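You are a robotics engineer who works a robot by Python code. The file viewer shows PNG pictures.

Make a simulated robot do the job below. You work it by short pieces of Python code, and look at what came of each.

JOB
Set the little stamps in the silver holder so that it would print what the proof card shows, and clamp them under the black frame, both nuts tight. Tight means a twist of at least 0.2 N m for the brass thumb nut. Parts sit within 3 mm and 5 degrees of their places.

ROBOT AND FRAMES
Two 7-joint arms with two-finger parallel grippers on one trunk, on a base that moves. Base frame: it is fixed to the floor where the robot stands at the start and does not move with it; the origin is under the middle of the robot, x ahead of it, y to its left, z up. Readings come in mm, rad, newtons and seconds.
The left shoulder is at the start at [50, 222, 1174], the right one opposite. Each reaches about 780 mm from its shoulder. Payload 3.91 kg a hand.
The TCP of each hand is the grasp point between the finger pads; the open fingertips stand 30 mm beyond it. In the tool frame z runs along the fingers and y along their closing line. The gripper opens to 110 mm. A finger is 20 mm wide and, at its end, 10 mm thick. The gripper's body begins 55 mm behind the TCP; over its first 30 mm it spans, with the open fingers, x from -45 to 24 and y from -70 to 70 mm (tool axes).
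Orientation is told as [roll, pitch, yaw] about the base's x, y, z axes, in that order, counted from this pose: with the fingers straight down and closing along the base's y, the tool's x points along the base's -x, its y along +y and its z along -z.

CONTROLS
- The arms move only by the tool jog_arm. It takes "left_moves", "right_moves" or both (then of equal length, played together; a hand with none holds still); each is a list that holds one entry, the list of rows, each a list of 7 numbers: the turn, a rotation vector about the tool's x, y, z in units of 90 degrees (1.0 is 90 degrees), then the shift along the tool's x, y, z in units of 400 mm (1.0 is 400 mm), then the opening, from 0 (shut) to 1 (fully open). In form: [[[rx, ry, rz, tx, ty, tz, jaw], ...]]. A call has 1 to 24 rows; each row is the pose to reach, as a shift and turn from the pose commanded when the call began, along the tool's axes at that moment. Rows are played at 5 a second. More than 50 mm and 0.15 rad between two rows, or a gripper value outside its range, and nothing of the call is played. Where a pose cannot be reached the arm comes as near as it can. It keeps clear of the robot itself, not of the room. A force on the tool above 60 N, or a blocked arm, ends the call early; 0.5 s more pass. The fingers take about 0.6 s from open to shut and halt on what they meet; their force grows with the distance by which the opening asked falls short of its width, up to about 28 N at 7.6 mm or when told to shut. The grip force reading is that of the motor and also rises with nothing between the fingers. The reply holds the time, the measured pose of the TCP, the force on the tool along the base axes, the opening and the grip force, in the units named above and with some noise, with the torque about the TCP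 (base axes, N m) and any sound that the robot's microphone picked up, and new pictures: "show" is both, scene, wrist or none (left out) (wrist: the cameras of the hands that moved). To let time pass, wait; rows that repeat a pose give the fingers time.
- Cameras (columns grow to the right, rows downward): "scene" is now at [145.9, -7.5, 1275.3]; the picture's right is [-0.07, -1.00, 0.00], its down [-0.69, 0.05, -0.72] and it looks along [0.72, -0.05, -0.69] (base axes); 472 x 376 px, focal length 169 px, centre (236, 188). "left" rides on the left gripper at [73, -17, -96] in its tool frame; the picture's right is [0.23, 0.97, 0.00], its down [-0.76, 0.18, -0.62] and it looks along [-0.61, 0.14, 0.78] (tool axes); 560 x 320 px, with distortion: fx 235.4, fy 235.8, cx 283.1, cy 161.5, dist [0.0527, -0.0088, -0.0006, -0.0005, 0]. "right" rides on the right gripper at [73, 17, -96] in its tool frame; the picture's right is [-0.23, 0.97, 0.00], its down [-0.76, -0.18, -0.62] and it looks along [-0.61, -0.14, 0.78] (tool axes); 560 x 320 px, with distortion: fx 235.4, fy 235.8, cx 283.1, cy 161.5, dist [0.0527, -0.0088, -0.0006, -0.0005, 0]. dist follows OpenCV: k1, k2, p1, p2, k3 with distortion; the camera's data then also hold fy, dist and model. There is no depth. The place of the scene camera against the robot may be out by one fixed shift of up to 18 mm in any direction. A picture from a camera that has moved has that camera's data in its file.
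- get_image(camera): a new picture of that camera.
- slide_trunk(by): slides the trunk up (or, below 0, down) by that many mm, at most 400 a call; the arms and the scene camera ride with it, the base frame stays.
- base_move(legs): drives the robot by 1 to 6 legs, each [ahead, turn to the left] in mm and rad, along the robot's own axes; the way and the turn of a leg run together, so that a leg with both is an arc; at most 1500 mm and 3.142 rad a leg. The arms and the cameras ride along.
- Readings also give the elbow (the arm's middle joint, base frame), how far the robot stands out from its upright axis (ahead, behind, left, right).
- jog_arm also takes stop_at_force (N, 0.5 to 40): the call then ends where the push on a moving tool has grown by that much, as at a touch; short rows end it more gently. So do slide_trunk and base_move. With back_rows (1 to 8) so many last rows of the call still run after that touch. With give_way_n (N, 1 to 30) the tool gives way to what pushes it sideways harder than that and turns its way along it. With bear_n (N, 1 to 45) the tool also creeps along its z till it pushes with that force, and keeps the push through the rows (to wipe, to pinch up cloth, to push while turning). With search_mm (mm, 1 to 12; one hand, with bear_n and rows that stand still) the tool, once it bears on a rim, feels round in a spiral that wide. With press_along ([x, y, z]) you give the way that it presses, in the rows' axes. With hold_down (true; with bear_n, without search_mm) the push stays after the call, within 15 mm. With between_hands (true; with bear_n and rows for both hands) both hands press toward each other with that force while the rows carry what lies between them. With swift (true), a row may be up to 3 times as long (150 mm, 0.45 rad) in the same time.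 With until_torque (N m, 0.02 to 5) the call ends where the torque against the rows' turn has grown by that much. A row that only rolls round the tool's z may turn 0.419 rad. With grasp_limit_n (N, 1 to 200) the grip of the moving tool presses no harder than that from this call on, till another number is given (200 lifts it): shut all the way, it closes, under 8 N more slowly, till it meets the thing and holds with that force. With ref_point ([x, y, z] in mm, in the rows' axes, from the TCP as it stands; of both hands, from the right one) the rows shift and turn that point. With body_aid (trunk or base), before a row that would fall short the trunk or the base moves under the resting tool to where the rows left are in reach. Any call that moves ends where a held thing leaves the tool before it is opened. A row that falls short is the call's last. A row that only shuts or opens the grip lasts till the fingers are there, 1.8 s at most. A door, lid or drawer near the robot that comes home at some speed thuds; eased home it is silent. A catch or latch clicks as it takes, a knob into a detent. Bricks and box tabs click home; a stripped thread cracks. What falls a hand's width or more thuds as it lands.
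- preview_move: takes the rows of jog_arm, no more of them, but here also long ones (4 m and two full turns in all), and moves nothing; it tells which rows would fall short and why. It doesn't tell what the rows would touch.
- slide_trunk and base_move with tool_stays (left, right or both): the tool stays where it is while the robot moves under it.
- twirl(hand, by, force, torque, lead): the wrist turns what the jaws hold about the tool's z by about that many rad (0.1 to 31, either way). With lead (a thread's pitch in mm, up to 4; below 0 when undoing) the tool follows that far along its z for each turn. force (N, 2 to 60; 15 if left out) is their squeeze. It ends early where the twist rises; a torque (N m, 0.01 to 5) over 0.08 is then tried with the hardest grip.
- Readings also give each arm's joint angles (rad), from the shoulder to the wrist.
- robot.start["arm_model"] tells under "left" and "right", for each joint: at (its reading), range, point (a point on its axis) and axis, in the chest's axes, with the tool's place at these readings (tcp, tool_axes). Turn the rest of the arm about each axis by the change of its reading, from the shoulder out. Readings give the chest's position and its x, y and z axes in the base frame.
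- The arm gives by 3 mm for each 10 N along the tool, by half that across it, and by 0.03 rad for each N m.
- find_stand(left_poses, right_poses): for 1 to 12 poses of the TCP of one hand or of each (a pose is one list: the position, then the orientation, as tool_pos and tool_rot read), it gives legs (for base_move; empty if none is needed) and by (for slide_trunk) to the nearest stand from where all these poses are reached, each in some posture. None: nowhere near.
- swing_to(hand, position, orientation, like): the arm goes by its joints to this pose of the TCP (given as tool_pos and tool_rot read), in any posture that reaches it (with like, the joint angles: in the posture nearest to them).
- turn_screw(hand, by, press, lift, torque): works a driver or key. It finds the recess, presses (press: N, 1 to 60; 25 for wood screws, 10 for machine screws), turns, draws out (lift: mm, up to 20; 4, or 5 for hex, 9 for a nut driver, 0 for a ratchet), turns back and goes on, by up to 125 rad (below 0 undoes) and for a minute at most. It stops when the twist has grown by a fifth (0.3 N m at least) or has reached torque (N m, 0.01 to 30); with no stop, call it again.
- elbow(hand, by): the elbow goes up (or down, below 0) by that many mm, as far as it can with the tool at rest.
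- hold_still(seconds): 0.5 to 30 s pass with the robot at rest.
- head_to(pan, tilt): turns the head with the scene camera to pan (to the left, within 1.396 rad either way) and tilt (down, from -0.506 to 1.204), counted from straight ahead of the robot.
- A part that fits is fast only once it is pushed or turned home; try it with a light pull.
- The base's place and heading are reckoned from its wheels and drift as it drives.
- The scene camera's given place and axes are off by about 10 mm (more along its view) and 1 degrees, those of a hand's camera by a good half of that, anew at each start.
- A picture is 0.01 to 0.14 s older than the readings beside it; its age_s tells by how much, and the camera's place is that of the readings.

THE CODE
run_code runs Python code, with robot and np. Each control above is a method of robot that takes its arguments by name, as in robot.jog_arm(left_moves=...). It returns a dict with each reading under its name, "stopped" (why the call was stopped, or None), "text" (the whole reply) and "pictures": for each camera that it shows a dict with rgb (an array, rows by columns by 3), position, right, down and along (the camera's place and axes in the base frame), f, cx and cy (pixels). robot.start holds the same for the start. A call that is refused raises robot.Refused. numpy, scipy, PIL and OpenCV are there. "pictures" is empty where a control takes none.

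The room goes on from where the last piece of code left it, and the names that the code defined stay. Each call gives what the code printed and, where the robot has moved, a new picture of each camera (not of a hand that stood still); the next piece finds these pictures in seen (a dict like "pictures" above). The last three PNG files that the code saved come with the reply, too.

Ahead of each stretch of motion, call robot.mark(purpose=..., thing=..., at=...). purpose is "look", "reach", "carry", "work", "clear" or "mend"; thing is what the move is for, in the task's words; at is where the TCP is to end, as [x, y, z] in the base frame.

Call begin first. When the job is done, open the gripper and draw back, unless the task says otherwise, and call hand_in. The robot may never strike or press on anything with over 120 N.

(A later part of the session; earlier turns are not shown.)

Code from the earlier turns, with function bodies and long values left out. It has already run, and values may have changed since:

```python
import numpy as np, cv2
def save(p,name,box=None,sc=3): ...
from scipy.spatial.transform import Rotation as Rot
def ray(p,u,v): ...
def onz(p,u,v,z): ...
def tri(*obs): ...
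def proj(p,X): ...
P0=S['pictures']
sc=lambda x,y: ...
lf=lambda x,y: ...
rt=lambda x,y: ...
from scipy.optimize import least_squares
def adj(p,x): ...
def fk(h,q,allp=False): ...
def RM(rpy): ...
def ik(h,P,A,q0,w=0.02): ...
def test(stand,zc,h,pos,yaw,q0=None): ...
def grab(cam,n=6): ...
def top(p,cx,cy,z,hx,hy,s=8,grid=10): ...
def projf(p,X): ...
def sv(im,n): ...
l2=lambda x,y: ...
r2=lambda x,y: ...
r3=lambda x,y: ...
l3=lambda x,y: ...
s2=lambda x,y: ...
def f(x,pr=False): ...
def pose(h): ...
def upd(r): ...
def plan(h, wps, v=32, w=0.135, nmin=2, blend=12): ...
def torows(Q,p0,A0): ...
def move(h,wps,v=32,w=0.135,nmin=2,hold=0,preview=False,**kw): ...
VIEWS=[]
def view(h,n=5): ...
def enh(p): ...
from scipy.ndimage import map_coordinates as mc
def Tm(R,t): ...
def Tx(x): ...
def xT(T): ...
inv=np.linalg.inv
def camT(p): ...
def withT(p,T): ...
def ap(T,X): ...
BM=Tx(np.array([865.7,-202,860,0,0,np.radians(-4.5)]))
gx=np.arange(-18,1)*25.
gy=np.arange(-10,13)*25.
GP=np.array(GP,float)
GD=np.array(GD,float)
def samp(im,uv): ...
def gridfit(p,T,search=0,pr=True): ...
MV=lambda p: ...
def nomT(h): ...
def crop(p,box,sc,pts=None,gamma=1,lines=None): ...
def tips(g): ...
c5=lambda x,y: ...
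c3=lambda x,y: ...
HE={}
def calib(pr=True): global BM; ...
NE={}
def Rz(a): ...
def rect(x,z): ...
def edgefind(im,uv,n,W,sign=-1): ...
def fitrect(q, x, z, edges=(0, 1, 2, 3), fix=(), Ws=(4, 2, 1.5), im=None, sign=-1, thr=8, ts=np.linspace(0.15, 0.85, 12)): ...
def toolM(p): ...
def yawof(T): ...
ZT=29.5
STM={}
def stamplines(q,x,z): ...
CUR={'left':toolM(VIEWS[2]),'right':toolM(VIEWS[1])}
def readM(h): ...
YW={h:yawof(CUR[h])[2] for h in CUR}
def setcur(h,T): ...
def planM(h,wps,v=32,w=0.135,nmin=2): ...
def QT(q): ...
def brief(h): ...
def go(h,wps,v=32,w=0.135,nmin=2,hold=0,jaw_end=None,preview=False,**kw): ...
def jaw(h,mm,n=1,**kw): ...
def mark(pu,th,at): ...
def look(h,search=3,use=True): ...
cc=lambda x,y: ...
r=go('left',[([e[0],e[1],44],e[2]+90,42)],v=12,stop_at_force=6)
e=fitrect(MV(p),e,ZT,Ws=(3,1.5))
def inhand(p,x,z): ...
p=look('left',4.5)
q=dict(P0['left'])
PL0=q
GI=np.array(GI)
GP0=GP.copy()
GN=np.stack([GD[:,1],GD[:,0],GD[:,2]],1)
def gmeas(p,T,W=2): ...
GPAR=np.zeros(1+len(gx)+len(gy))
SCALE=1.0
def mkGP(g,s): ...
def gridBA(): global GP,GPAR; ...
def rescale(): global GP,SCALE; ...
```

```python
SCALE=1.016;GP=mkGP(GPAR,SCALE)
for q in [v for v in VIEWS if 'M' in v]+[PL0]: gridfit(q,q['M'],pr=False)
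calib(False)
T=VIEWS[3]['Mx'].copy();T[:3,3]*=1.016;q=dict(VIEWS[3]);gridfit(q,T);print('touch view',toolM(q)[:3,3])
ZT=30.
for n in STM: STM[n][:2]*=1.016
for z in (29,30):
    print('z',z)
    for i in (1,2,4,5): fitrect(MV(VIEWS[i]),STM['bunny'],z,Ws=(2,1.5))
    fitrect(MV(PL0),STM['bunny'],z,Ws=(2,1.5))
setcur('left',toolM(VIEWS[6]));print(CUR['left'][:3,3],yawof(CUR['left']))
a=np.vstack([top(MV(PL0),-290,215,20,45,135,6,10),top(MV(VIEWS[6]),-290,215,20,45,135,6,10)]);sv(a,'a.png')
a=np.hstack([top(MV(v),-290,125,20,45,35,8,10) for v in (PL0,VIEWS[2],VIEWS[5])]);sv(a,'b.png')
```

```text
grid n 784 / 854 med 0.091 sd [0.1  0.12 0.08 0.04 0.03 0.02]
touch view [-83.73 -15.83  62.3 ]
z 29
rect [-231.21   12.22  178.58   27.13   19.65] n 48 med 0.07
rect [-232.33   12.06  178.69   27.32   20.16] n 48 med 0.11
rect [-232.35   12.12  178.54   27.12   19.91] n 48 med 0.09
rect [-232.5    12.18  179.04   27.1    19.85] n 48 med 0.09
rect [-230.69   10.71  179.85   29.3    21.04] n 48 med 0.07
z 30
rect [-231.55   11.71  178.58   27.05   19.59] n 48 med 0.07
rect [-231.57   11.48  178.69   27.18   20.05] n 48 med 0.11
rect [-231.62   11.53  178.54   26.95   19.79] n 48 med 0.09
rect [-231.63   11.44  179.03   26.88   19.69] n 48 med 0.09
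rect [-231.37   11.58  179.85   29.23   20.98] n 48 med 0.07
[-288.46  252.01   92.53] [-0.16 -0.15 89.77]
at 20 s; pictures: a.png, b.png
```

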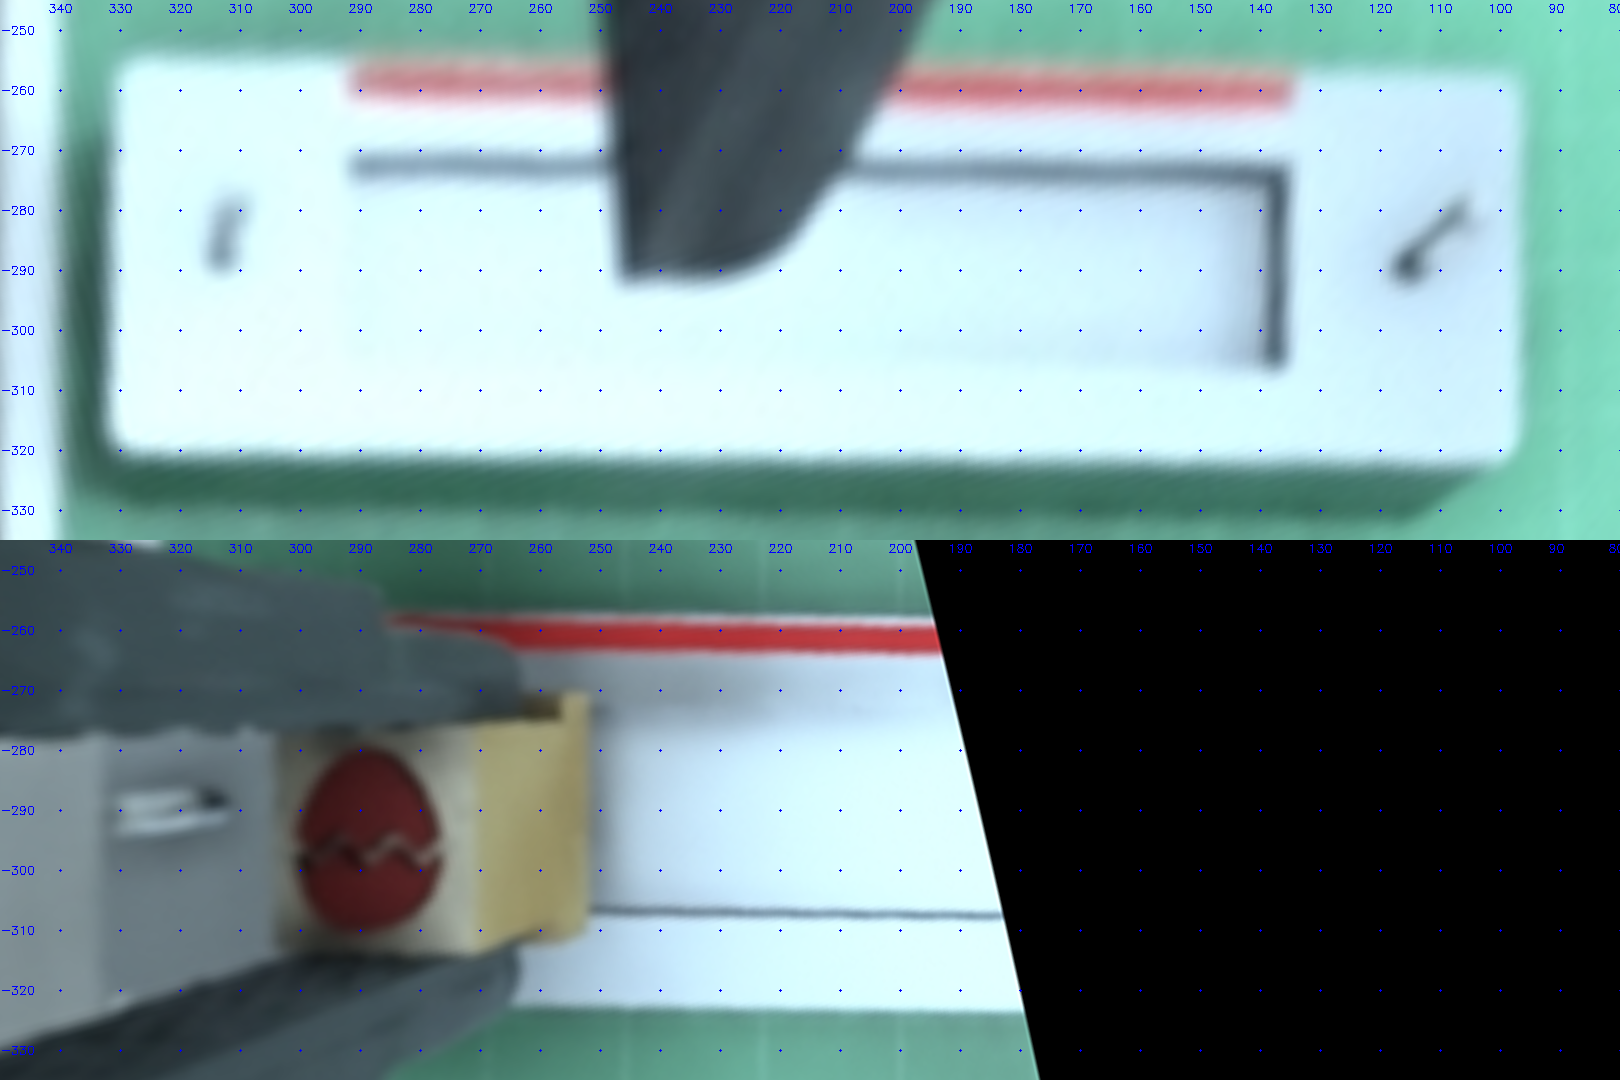

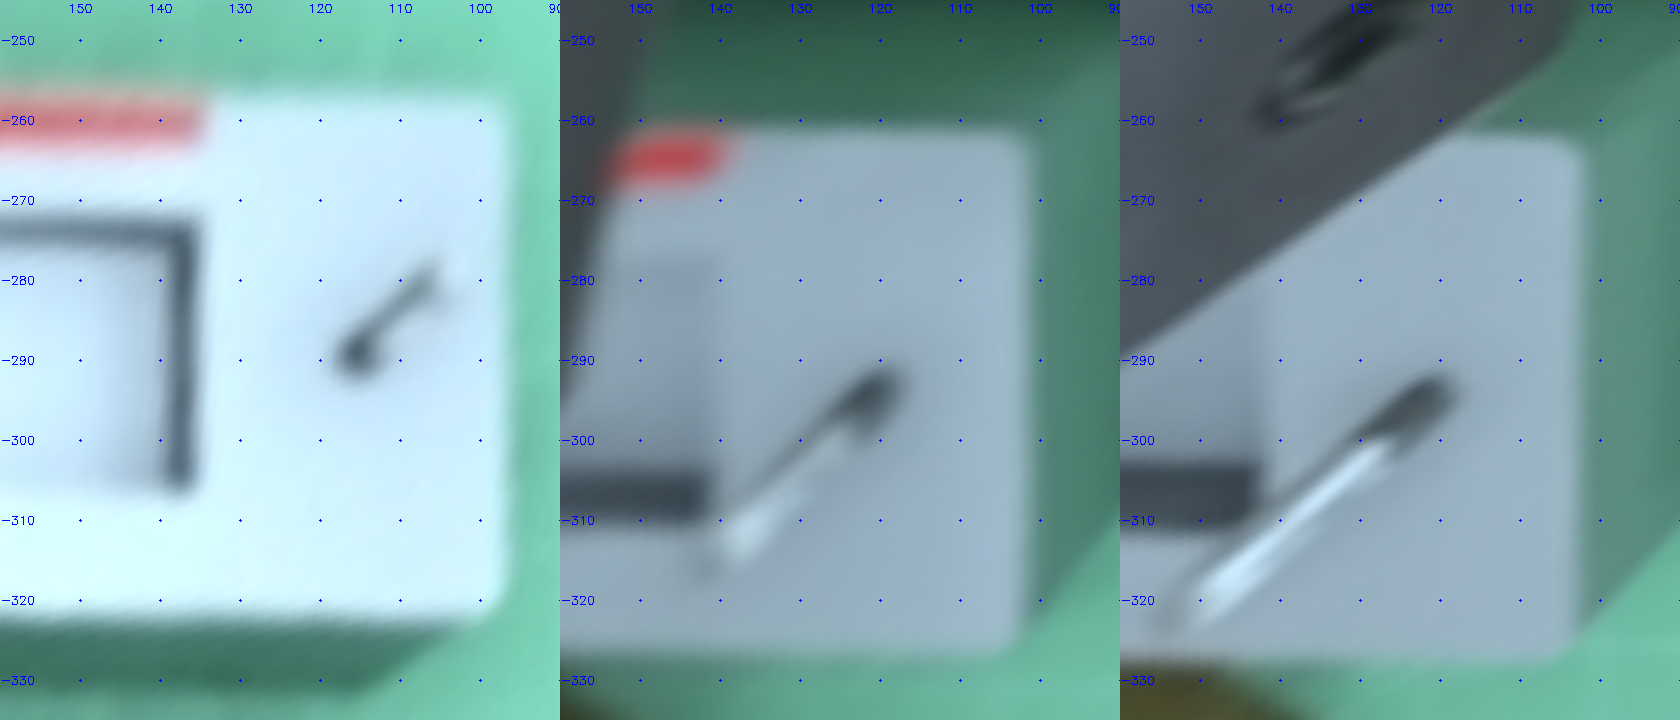

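```python
def prof(p,a,b,z,along,ch=0,wid=4):
    t=np.arange(0,np.linalg.norm(np.subtract(b,a)),0.1);d=np.subtract(b,a)/np.linalg.norm(np.subtract(b,a));n=np.array([-d[1],d[0]])
    im=p['rgb'][...,ch].astype(np.float32);v=0
    for o in np.linspace(-wid,wid,9):
        P=np.c_[np.array(a)+t[:,None]*d+o*n,np.full(len(t),z)];uv=projf(MV(p),P);v=v+mc(im,[uv[:,1],uv[:,0]],order=3,mode='nearest')/9
    g=np.gradient(v)*10;from scipy.signal import find_peaks
    pk,_=find_peaks(np.abs(g),height=2.5,prominence=1.5)
    return [(round(float((np.array(a)+t[i]*d)[along]),1),int(g[i])) for i in pk]
for z in (22,23,24):
    print('z',z)
    for n,v in (('PL0',PL0),('2',VIEWS[2]),('4',VIEWS[4]),('5',VIEWS[5])):
        print(n,'x@108',prof(v,(-250,107),(-333,107),z,0,0,2),'y',prof(v,(-314,90),(-314,110),z,1,0,2))
    print('6',prof(VIEWS[6],(-250,205),(-333,205),z,0,2),prof(VIEWS[6],(-250,243),(-333,243),z,0,2))
z=23
print(prof(PL0,(-275,125),(-274,340),z,1,0,.5));print(prof(PL0,(-261.5,125),(-260,300),z,1,1,1))
print(prof(PL0,(-250,280),(-333,280),z,0,0),prof(PL0,(-250,160),(-333,160),z,0,0))
a=np.hstack([top(MV(v),-290,125,z,45,35,8,10) for v in (PL0,VIEWS[2],VIEWS[5])]);sv(a,'b.png')
e=fitrect(MV(VIEWS[5]),STM['egg'],ZT,Ws=(3,1.5));G=inhand(VIEWS[5],e,ZT)
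T=toolM(VIEWS[6])@G;print(T[:3,3])
print('flange',onz(MV(VIEWS[6]),*c3(770,277),T[2,3]-30),onz(MV(VIEWS[6]),*c3(915,308),T[2,3]-30))
```

```text
z 22
PL0 x@108 [(-258.2, 16), (-279.5, -9), (-284.7, 11), (-323.4, -34), (-327.2, 6)] y [(91.4, -3), (98.1, 26)]
2 x@108 [(-259.5, 25), (-324.6, -13)] y [(93.4, -4), (99.5, 19)]
4 x@108 [(-253.7, 2), (-259.6, 30), (-324.5, -13)] y [(93.7, -4), (99.7, 21)]
5 x@108 [(-253.2, 6), (-259.9, 30), (-325.0, -14)] y [(93.1, -3), (99.9, 16)]
6 [(-254.2, -4), (-257.8, 72), (-259.6, -98), (-263.9, 102), (-274.6, 3), (-305.2, 2), (-306.4, -78), (-307.7, 80), (-308.9, -4), (-322.9, -74)] [(-253.6, -5), (-257.3, 34), (-259.2, -50), (-263.5, 56), (-276.5, 9), (-305.8, -47), (-307.3, 66), (-322.4, -62), (-327.1, 2)]
z 23
PL0 x@108 [(-258.9, 16), (-279.7, -7), (-285.4, 9), (-323.8, -33), (-327.5, 5)] y [(92.0, -3), (98.7, 27)]
2 x@108 [(-258.7, 25), (-323.2, -13)] y [(93.8, -4), (98.6, 20)]
4 x@108 [(-258.7, 31), (-323.4, -14)] y [(93.2, -5), (98.6, 22)]
5 x@108 [(-252.7, 6), (-255.9, -4), (-258.8, 31), (-323.4, -15)] y [(93.7, -3), (98.4, 16)]
6 [(-254.3, -4), (-257.9, 72), (-259.6, -98), (-264.0, 102), (-274.9, 3), (-305.0, 2), (-306.2, -78), (-307.5, 80), (-308.7, -4), (-322.6, -74), (-326.5, 2)] [(-253.7, -5), (-257.4, 34), (-259.3, -50), (-263.5, 56), (-276.4, 9), (-305.6, -45), (-307.1, 66), (-322.1, -62), (-326.8, 2)]
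z 24
PL0 x@108 [(-259.6, 16), (-282.3, -5), (-286.0, 7), (-324.2, -32), (-327.8, 4)] y [(92.7, -3), (99.4, 27)]
2 x@108 [(-257.8, 25), (-322.0, -13)] y [(93.4, -4), (97.7, 20)]
4 x@108 [(-257.8, 31), (-322.1, -13)] y [(92.9, -5), (97.5, 23)]
5 x@108 [(-253.2, 8), (-255.3, -4), (-257.8, 30), (-321.9, -15)] y [(92.8, -2), (97.2, 17)]
6 [(-254.4, -4), (-258.0, 72), (-259.7, -99), (-264.0, 103), (-275.0, 4), (-304.8, 2), (-306.0, -78), (-307.3, 80), (-308.5, -3), (-322.3, -75)] [(-253.8, -5), (-257.5, 35), (-259.4, -50), (-263.6, 56), (-276.4, 9), (-305.4, -44), (-307.0, 66), (-321.8, -62), (-326.6, 2)]
[(136.6, -28), (142.8, -2), (145.5, 2), (189.3, 3), (208.4, -13), (210.8, -12), (238.2, -4), (249.0, 21), (260.7, -2), (292.2, 22), (331.3, -38)]
[(135.9, -23), (144.4, -3), (147.0, 3), (149.3, -3), (181.4, -3), (202.1, -9), (210.7, -2), (216.5, -2), (231.1, -3), (245.7, -2), (250.1, 22), (258.4, 2), (274.2, -3), (292.2, 23)]
[(-256.0, 18), (-262.6, 14), (-266.9, -6), (-272.2, -26), (-276.2, 24), (-322.3, -44), (-331.2, 13)] [(-257.5, 19), (-263.7, 10), (-267.8, -4), (-273.6, -28), (-277.4, 23), (-308.0, 5), (-323.4, -41)]
rect [-115.64   -1.17  -16.95   26.18   23.45] n 40 med 0.07
in hand [ 0.16 -0.15 15.92] 0.06
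[-288.27  251.89   76.61]
flange [-270.81  240.69   46.61] [-304.78  240.3    46.61]
at 20 s; pictures: b.png
```

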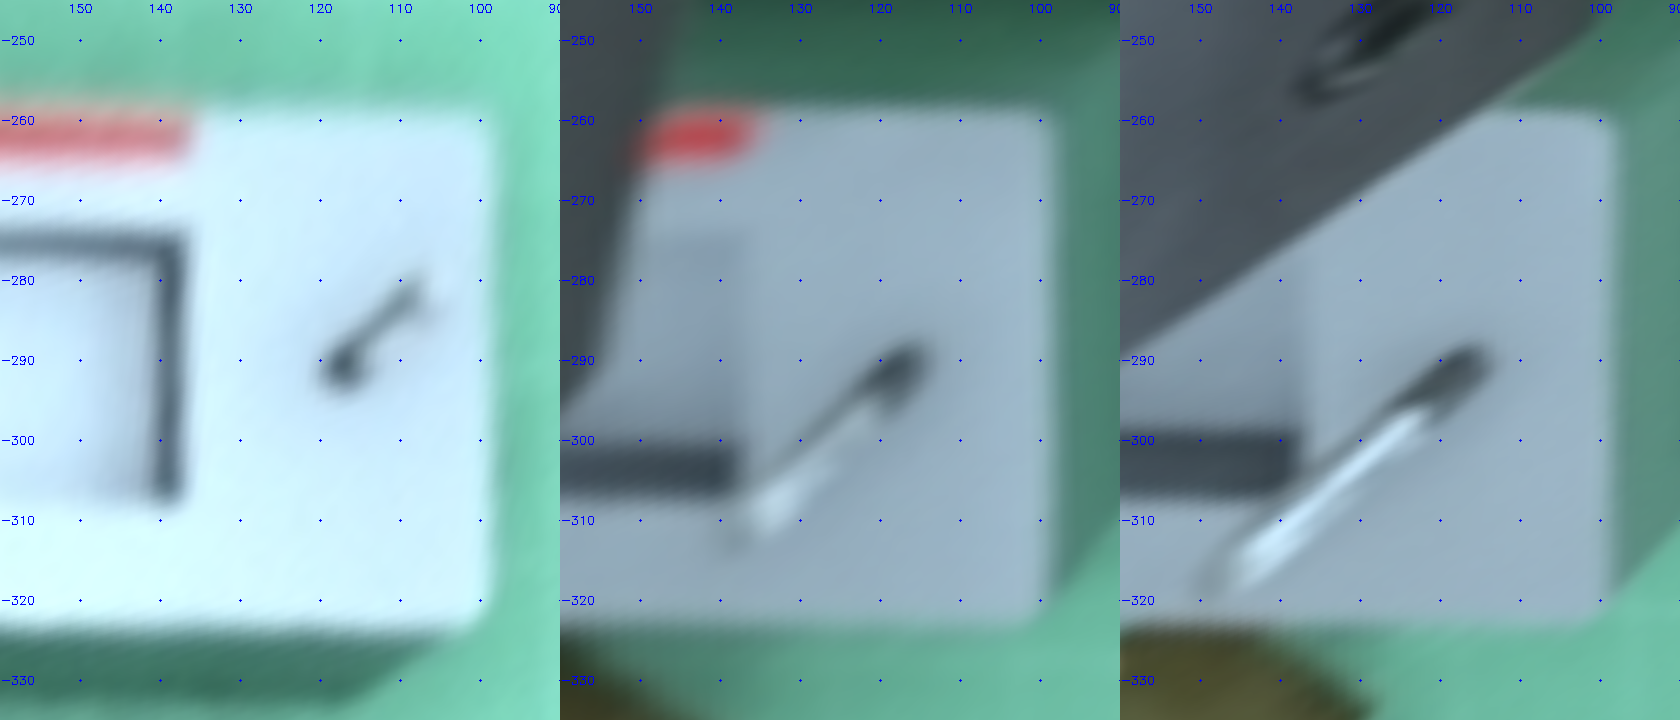

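```python
xc=lambda y:-290.1+0.0105*(y-214.7)
HY=-0.6
def toolfor(y,zb,dx=0):
    T=Tm(Rz(HY),[xc(y)+dx,y,zb+ZT])@inv(G);return T[:3,3],yawof(T)[2]
def held(p):
    T=toolM(p)@G;b=ap(T,[0,0,-ZT]);print('held bottom',b,'dx',round(b[0]-xc(b[1]),2),'ang',Rot.from_matrix(T[:3,:3]).as_euler('xyz',degrees=True));return b
P,y=toolfor(278,26.5)
mark('carry','egg stamp',toolfor(280.9,17)[0])
go('left',[(P+[0,-3,8],y,0),(P,y,0,8)],v=16)
p=look('left');held(p)
sv(crop(p,(190,0,400,180),6),'a.png')
print(prof(p,(-250,240),(-333,240),23,0,2))
```

```text
t 21.0 left readM [-289.71  280.96   72.56] [-0.19 -0.13 89.26] F [0.0, 0.9, 0.0] T [-0.01, -0.03, 0.02] gap 25.2 13.1 q [1.808, 1.073, -2.051, 2.15, -1.627, 1.285, -0.588] chest [242.1, -142.0, 1174.9] stop None {"left joints allow a turn about the tool's z of": [2.269, -3.491]}
grid n 432 / 432 med 0.065 sd [0.16 0.24 0.1  0.08 0.03 0.02]
view 7 vis [-289.77  279.69   71.1 ] [-0.08 -0.16 89.25] | cam [-289.42  280.03   71.06] [-0.1  -0.12 89.23] | cmd [-289.57  278.18   72.42] [ 0.    0.   89.46]
held bottom [-289.54  279.68   25.18] dx -0.12 ang [ 0.21 -0.12 -0.81]
[(-255.1, -5), (-257.5, 70), (-259.1, -97), (-263.6, 98), (-269.5, -3), (-272.3, -18), (-276.2, 12), (-305.8, -102), (-307.0, 107), (-308.1, -4), (-322.2, -77), (-326.1, 2)]
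at 21 s; pictures: scene, left, a.png
```

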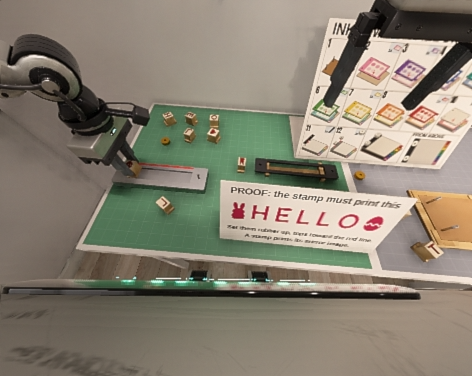

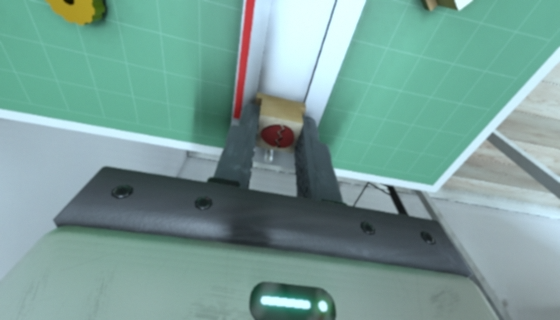

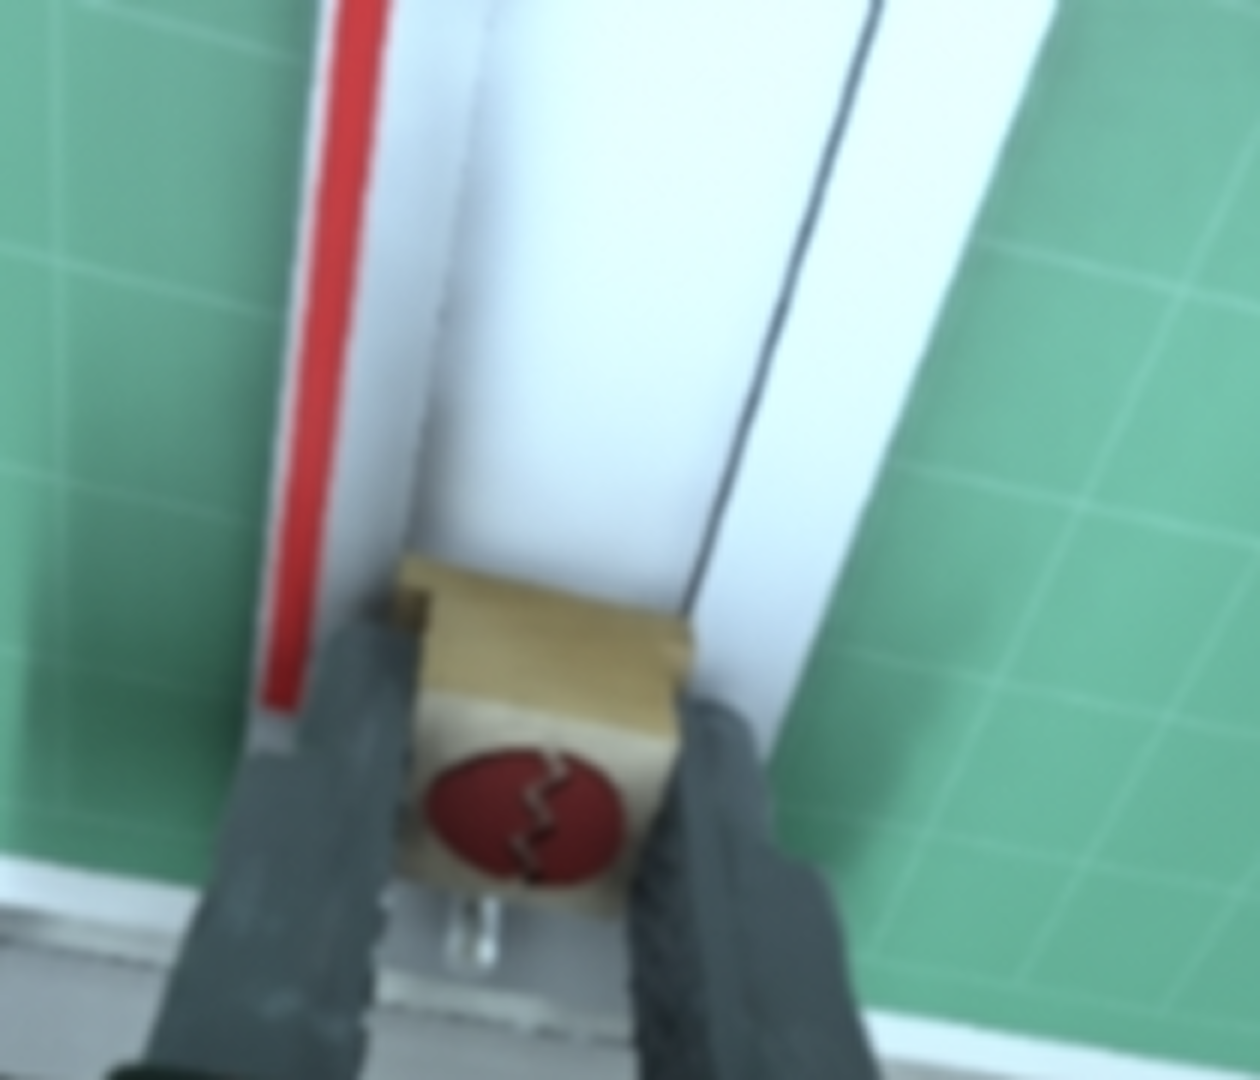

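```python
def prof3(p,a,b,im,along=0):
    a=np.array(a,float);b=np.array(b,float);n=int(np.linalg.norm(b-a)*20);P=a+np.linspace(0,1,n)[:,None]*(b-a)
    uv=projf(MV(p),P);v=mc(im,[uv[:,1],uv[:,0]],order=3,mode='nearest');g=np.gradient(v)*20
    from scipy.signal import find_peaks
    pk,_=find_peaks(np.abs(g),height=5,prominence=3);return [(round(float(P[i,along]),2),int(g[i])) for i in pk]
T=toolM(p)@G;im=p['rgb'].astype(np.float32)
for zz in (2,3.5): print(prof3(p,ap(T,[22,-11.7,-30+zz]),ap(T,[-22,-11.7,-30+zz]),im[...,0]-im[...,2]),xc(268))
P,y=toolfor(279,16)
r=go('left',[(P,y,0)],v=2,stop_at_force=3)
p=look('left');held(p)
sv(crop(p,(190,0,400,180),6),'a.png')
```

```text
[(-272.56, 18), (-306.35, -25)] -289.54035000000005
[(-269.21, 5), (-272.57, 20), (-306.15, -28)] -289.54035000000005
t 22.6 left readM [-288.76  279.03   62.96] [ 0.1   0.05 89.43] F [0.5, 0.0, 0.7] T [-0.02, 0.03, -0.01] gap 25.2 13.3 q [1.785, 1.066, -2.056, 2.142, -1.642, 1.265, -0.583] chest [242.2, -142.0, 1174.9] stop None {"left joints allow a turn about the tool's z of": [2.269, -3.491]}
grid n 430 / 431 med 0.067 sd [0.16 0.21 0.09 0.07 0.03 0.02]
view 8 vis [-289.37  279.01   62.56] [ 0.05  0.09 89.53] | cam [-288.54  280.12   62.62] [-0.05  0.08 89.55] | cmd [-289.56  279.18   61.92] [ 0.    0.   89.46]
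held bottom [-289.24  278.8    16.64] dx 0.19 ang [-0.03  0.01 -0.53]
at 23 s; pictures: scene, left, a.png
```

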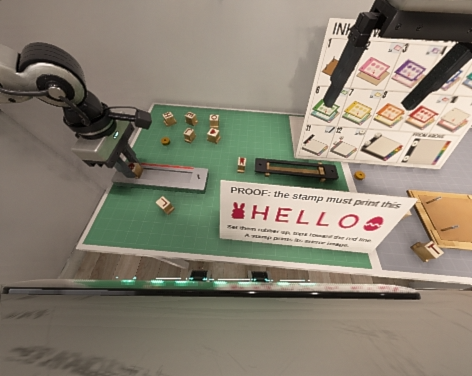

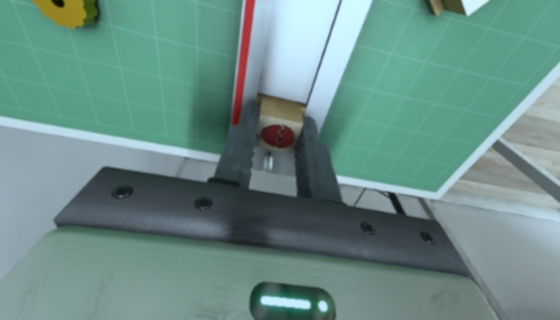

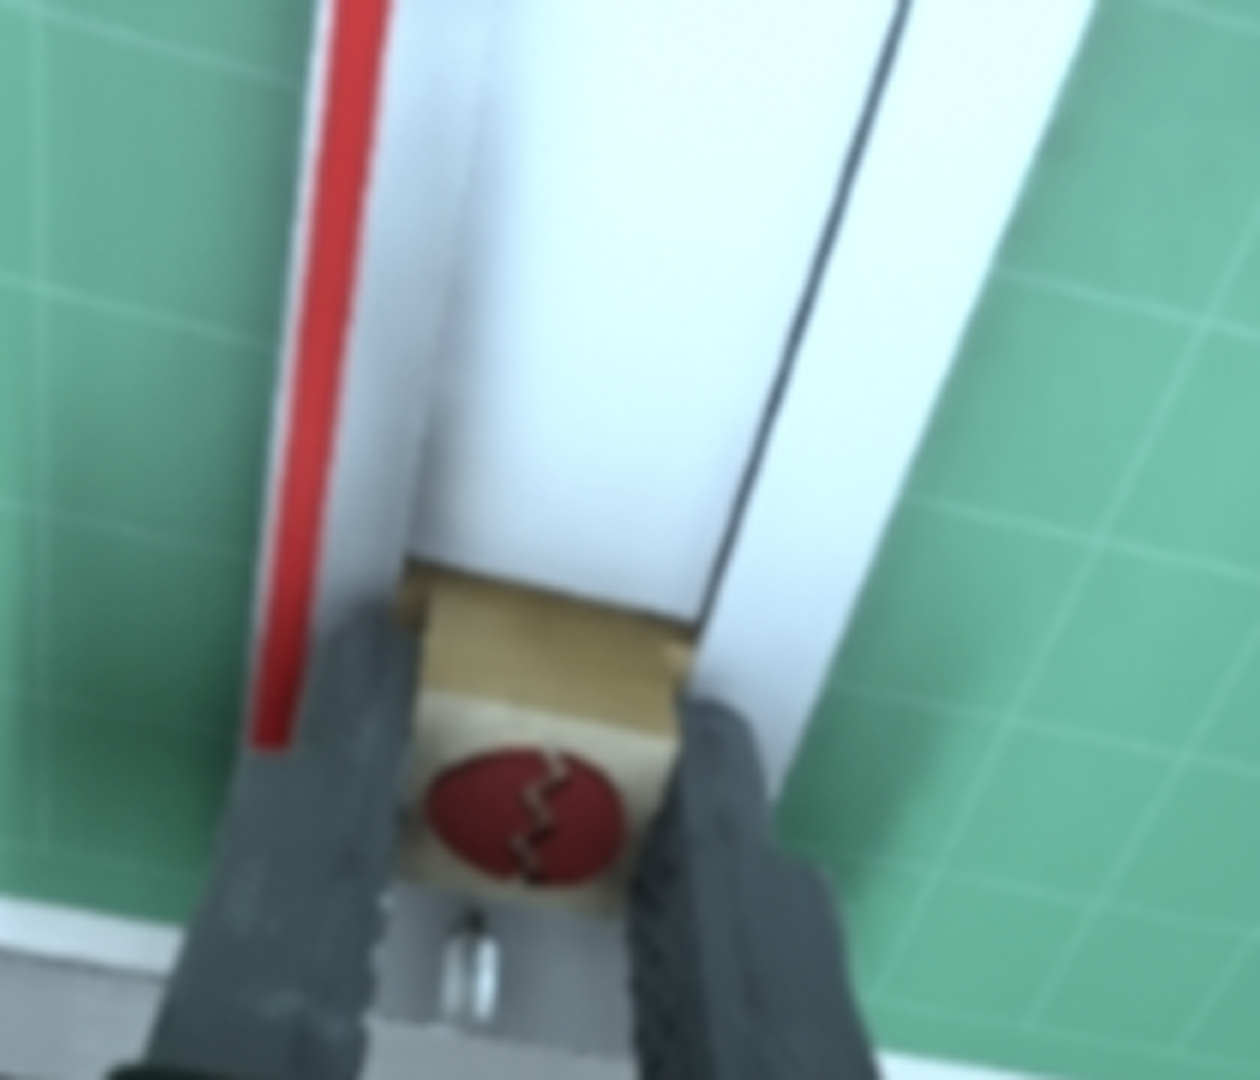

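```python
P,y=toolfor(281.6,16.8,0.1)
r=go('left',[(P,y,0)],v=1,stop_at_force=2,hold=1)
p=look('left');held(p)
sv(crop(p,(190,0,400,180),6),'a.png')
print(prof(p,(-260.8,280),(-260.6,300),23,1,0,1),prof(VIEWS[8],(-260.8,280),(-260.6,300),23,1,0,1))
```

```text
t 24.3 left readM [-289.48  281.88   62.66] [ 0.04  0.05 89.43] F [0.8, 0.0, -0.8] T [-0.03, 0.0, 0.04] gap 25.2 13.1 q [1.784, 1.075, -2.056, 2.14, -1.646, 1.264, -0.592] chest [242.1, -142.1, 1174.9] stop stopped in row 6 (left hand): the force on the tool changed by as much as was asked; the commanded pose now lies on the row's line, as far along as the tool got {"left joints allow a turn about the tool's z of": [2.269, -3.491], 'stopped in row 6 (left hand)': "the force on the tool changed by as much as was asked; the commanded pose now lies on the row's line, as far along as the tool got"}
grid n 423 / 423 med 0.069 sd [0.16 0.22 0.09 0.07 0.03 0.02]
view 9 vis [-289.61  281.21   62.06] [ 0.03  0.12 89.51] | cam [-290.13  281.59   61.95] [ 0.01  0.15 89.6 ] | cmd [-289.48  281.88   62.66] [ 0.04  0.05 89.43]
held bottom [-289.46  280.97   16.14] dx -0.05 ang [-0.07 -0.02 -0.55]
[(290.5, -4), (293.7, -9)] [(290.1, -4), (292.7, -12)]
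at 24 s; pictures: scene, a.png
```

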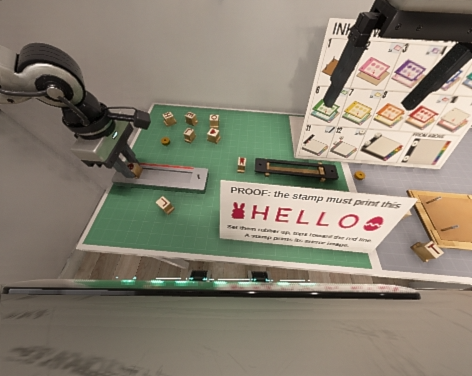

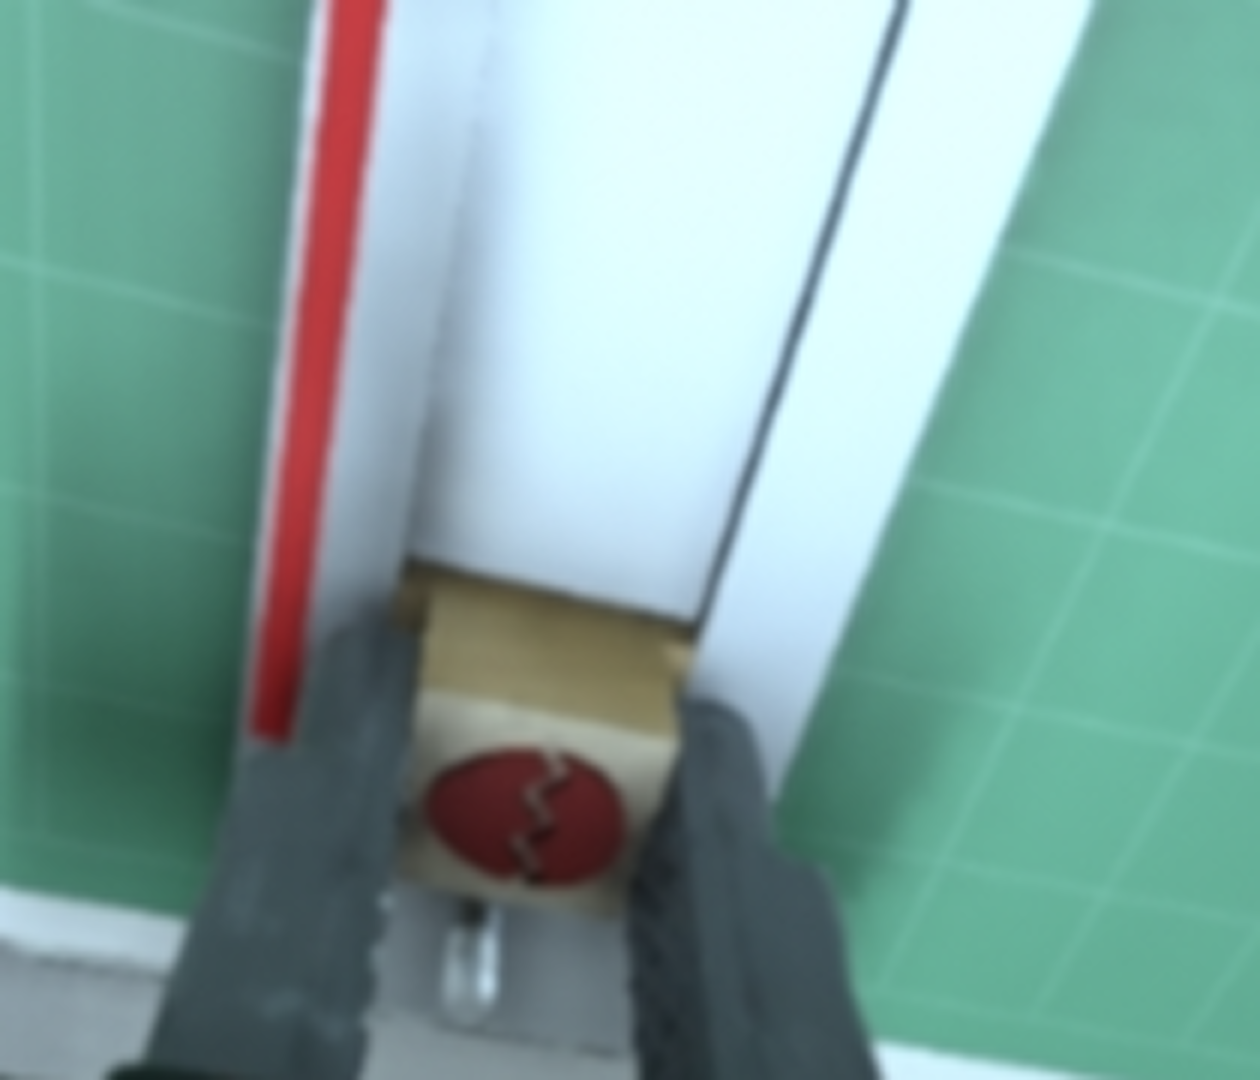

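```python
for i in (6,7,8,9):
    v=VIEWS[i];im=v['rgb'].astype(np.float32)
    print(i,prof3(v,[-259.6,280,23],[-259.4,300,23],(im[...,0]-im[...,1]),1),prof3(v,[-302,322,23],[-302,340,23],im[...,1],1),prof(v,(-250,240),(-333,240),23,0,2))
a=np.hstack([top(MV(VIEWS[i]),-290,300,23,45,40,7,10) for i in (7,8,9)]);sv(a,'b.png')
```

```text
6 [(283.41, -9)] [(330.27, 7)] [(-253.8, -4), (-257.4, 35), (-259.3, -53), (-263.6, 59), (-267.1, -2), (-272.9, 8), (-276.4, 9), (-305.6, -53), (-307.2, 70), (-322.1, -64), (-327.0, 3)]
7 [(292.13, -28)] [(330.27, 11), (335.69, -11)] [(-255.1, -5), (-257.5, 70), (-259.1, -97), (-263.6, 98), (-269.5, -3), (-272.3, -18), (-276.2, 12), (-305.8, -102), (-307.0, 107), (-308.1, -4), (-322.2, -77), (-326.1, 2)]
8 [(292.08, -29)] [(331.08, 9)] [(-251.7, -5), (-254.8, -5), (-257.6, 70), (-259.1, -101), (-263.6, 97), (-266.0, -3), (-272.2, -9), (-276.6, 15), (-305.7, -113), (-307.0, 122), (-308.2, -3), (-322.1, -76), (-326.2, 3)]
9 [(292.28, -29)] [(333.23, 9)] [(-254.4, -5), (-257.5, 73), (-259.1, -105), (-263.6, 101), (-266.5, -3), (-272.3, -13), (-276.5, 14), (-305.7, -117), (-307.0, 125), (-308.2, -3), (-322.1, -79), (-325.5, 3)]
at 24 s; pictures: b.png
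```

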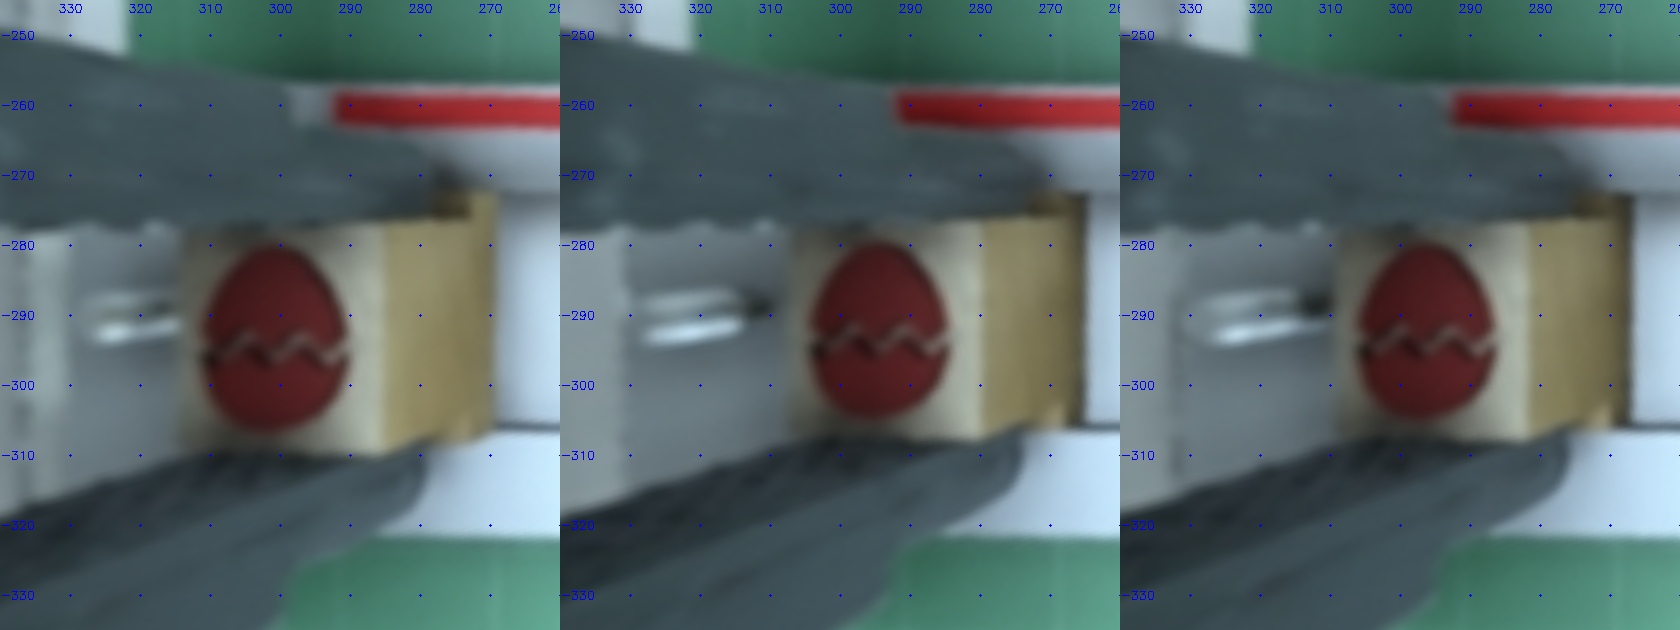

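```python
PLACED={'egg':280.97};WID={'egg':23.3}
def leave_to(prev,name,phi,off=0):
    s=STM[name];c=CUR['left'][:3,3].copy();y0=YW['left']
    mark('clear',prev+' stamp',[c[0],c[1],92])
    jaw('left',40)
    tgt=np.array([s[0],s[1],78.]);d=tgt-c;d[2]=0
    mark('reach',name[0]+' stamp' if name in('L1','L2') else name+' stamp',[s[0],s[1],45.5])
    u=d/np.linalg.norm(d)
    a=c+u*22;a[2]=102;b=tgt-u*14;b[2]=96
    return go('left',[([c[0],c[1],88],y0,42,16),(a,y0+(phi-y0)*.1,46),(b,y0+(phi-y0)*.92,46),(tgt,phi,46,18)])
def seest(name,W=(4,2,1.5)):
    p=look('left',4.5);STM[name]=fitrect(MV(p),STM[name],ZT,Ws=W)
    sv(crop(p,(160,20,420,200),5,lines=stamplines(MV(p),STM[name],ZT)[:1]),'a.png');return p
leave_to('egg','O',92)
p=seest('O')
```

```text
t 24.9 left readM [-289.58  281.88   62.56] [ 0.04  0.05 89.43] F [0.7, 0.4, 0.2] T [-0.01, -0.03, 0.0] gap 40.2 0.0 q [1.784, 1.075, -2.056, 2.14, -1.646, 1.264, -0.592] chest [242.1, -142.0, 1174.9] stop None {'left_mean force': [-0.1, 0.02, 0.18], 'right_mean force': [-0.37, -0.28, -0.14], "left joints allow a turn about the tool's z of": [2.269, -3.491]}
t 28.2 left readM [-64.03 111.97  77.38] [-0.01  0.33 91.78] F [-0.9, 0.1, 0.3] T [0.02, 0.01, 0.0] gap 45.7 0.1 q [1.597, 0.115, -1.847, 0.866, -1.367, 1.379, -0.876] chest [242.1, -141.9, 1175.0] stop None {"left joints allow a turn about the tool's z of": [2.094, -3.84]}
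grid n 697 / 752 med 0.1 sd [0.14 0.12 0.11 0.03 0.03 0.02]
view 10 vis [-64.59 110.68  77.65] [ 0.09  0.29 91.79] | cam [-64.15 111.58  77.44] [ 0.04  0.26 91.81] | cmd [-64.14 110.09  78.  ] [ 0.  0. 92.]
rect [-63.9  109.87   1.28  26.86  26.63] n 48 med 0.06
at 28 s; pictures: scene, left, a.png
```

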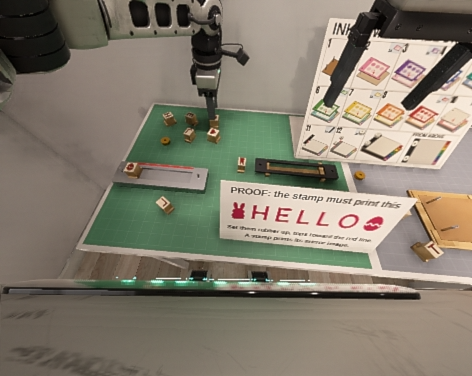

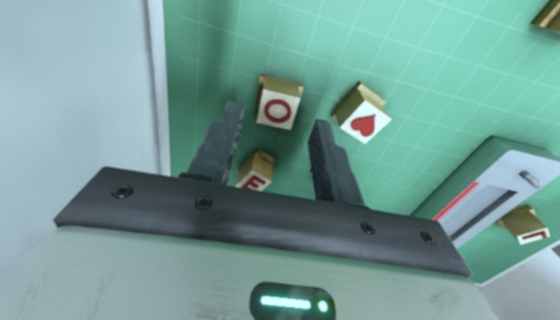

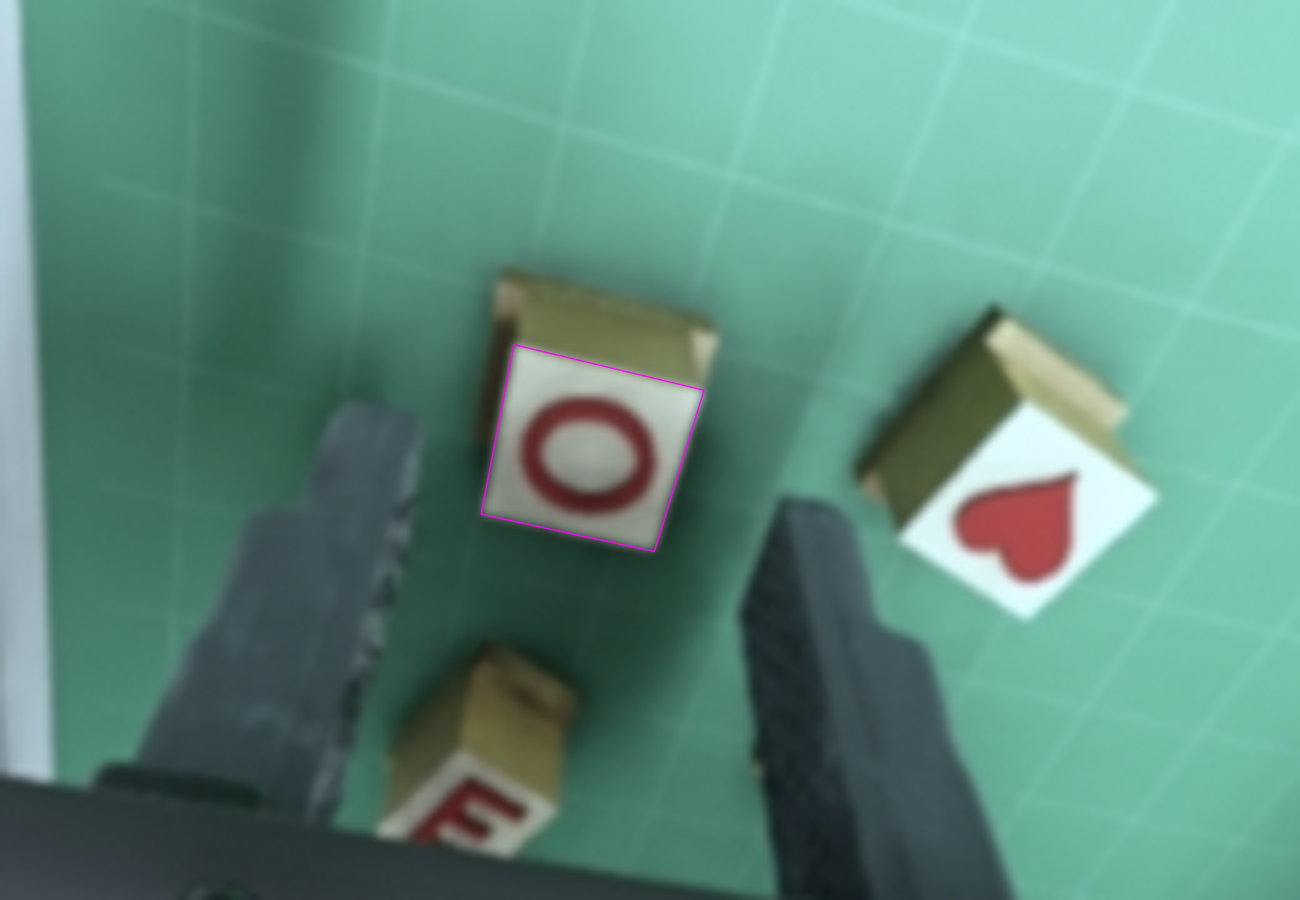

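```python
def pick(name,off=0):
    global G
    s=STM[name];phi=s[2]+90;phi+=360*round((YW['left']-phi)/360)
    assert abs(phi-YW['left'])<15
    P=np.array([s[0],s[1],45.5])+RM([0,0,np.radians(phi)])[:,0]*off
    r=go('left',[(P,phi,41)],v=14,stop_at_force=6)
    assert not r['stopped']
    r=jaw('left',0,grasp_limit_n=14)
    p=look('left');e=fitrect(MV(p),s,ZT,Ws=(3,1.5));G=inhand(p,e,ZT);WID[name]=e[4]
    sv(crop(p,(160,20,420,200),4,lines=stamplines(MV(p),e,ZT)[:1]),'b.png')
    assert 24<r['left_finger_gap']<27 and abs(G[1,3])<1 and abs(G[0,3]+off)<2.5
def carry(name,yt,short=3.0,label=None):
    c=CUR['left'][:3,3].copy();y0=YW['left'];P,y=toolfor(yt-short,27)
    mark('carry',(label or name)+' stamp',toolfor(yt,16)[0])
    B=P+[0,-7,30];d=B-c;d[2]=0;u=d/np.linalg.norm(d)
    a=c+u*18;a[2]=102;b=B-u*16;b[2]=110
    go('left',[([c[0],c[1],82],y0,0,20),(a,y0+(y-y0)*.1,0),(b,y0+(y-y0)*.95,0),(B,y,0),(P+[0,-2,10],y,0,16),(P,y,0,8)])
    p=look('left',4.5);held(p);sv(crop(p,(190,0,400,200),5),'a.png');return p
pick('O')
yt=PLACED['egg']-WID['egg']/2-WID['O']/2;print(yt)
p=carry('O',yt)
```

```text
t 30.0 left readM [-62.97 109.95  47.38] [ 0.04 -0.18 91.32] F [-0.1, 0.0, -0.6] T [0.02, 0.04, -0.01] gap 42.5 0.0 q [1.538, 0.082, -1.864, 0.81, -1.389, 1.339, -0.901] chest [242.1, -142.0, 1175.0] stop None {"left joints allow a turn about the tool's z of": [2.094, -4.014]}
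t 31.4 left readM [-62.86 109.76  47.38] [ 0.04 -0.18 91.32] F [0.2, 1.1, 0.5] T [-0.02, 0.0, 0.03] gap 24.9 13.6 q [1.536, 0.08, -1.864, 0.801, -1.389, 1.34, -0.906] chest [242.1, -142.1, 1175.0] stop None {'left_mean force': [-0.09, -0.12, -0.17], 'right_mean force': [0.31, 0.06, 0.09], "left joints allow a turn about the tool's z of": [2.094, -4.014]}
grid n 619 / 706 med 0.112 sd [0.12 0.1  0.08 0.03 0.03 0.02]
view 11 vis [-62.56 109.15  46.21] [ 0.09 -0.3  91.36] | cam [-60.9  110.18  46.27] [ 0.07 -0.31 91.4 ] | cmd [-63.9  109.87  45.5 ] [ 0.    0.   91.28]
rect [-62.52 110.32   1.1   26.17  26.59] n 36 med 0.06
in hand [-1.08 -0.09 16.21] 0.26
256.0266205732302
t 34.7 left readM [-290.09  252.55   72.36] [-0.19 -0.01 89.72] F [0.4, 0.1, 0.3] T [0.02, 0.03, 0.04] gap 24.9 14.3 q [1.799, 0.99, -2.035, 2.164, -1.621, 1.276, -0.485] chest [241.9, -141.9, 1173.3] stop None {"left joints allow a turn about the tool's z of": [2.443, -3.491]}
grid n 528 / 531 med 0.072 sd [0.14 0.19 0.07 0.06 0.03 0.01]
view 12 vis [-290.52  252.32   72.1 ] [-0.05 -0.05 89.76] | cam [-289.61  252.09   72.48] [-0.04  0.03 89.83] | cmd [-289.77  251.86   73.21] [ 0.    0.   89.66]
held bottom [-290.33  253.29   25.89] dx -0.64 ang [-0.24 -0.14 -0.5 ]
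at 35 s; pictures: scene, left, b.png, a.png
```

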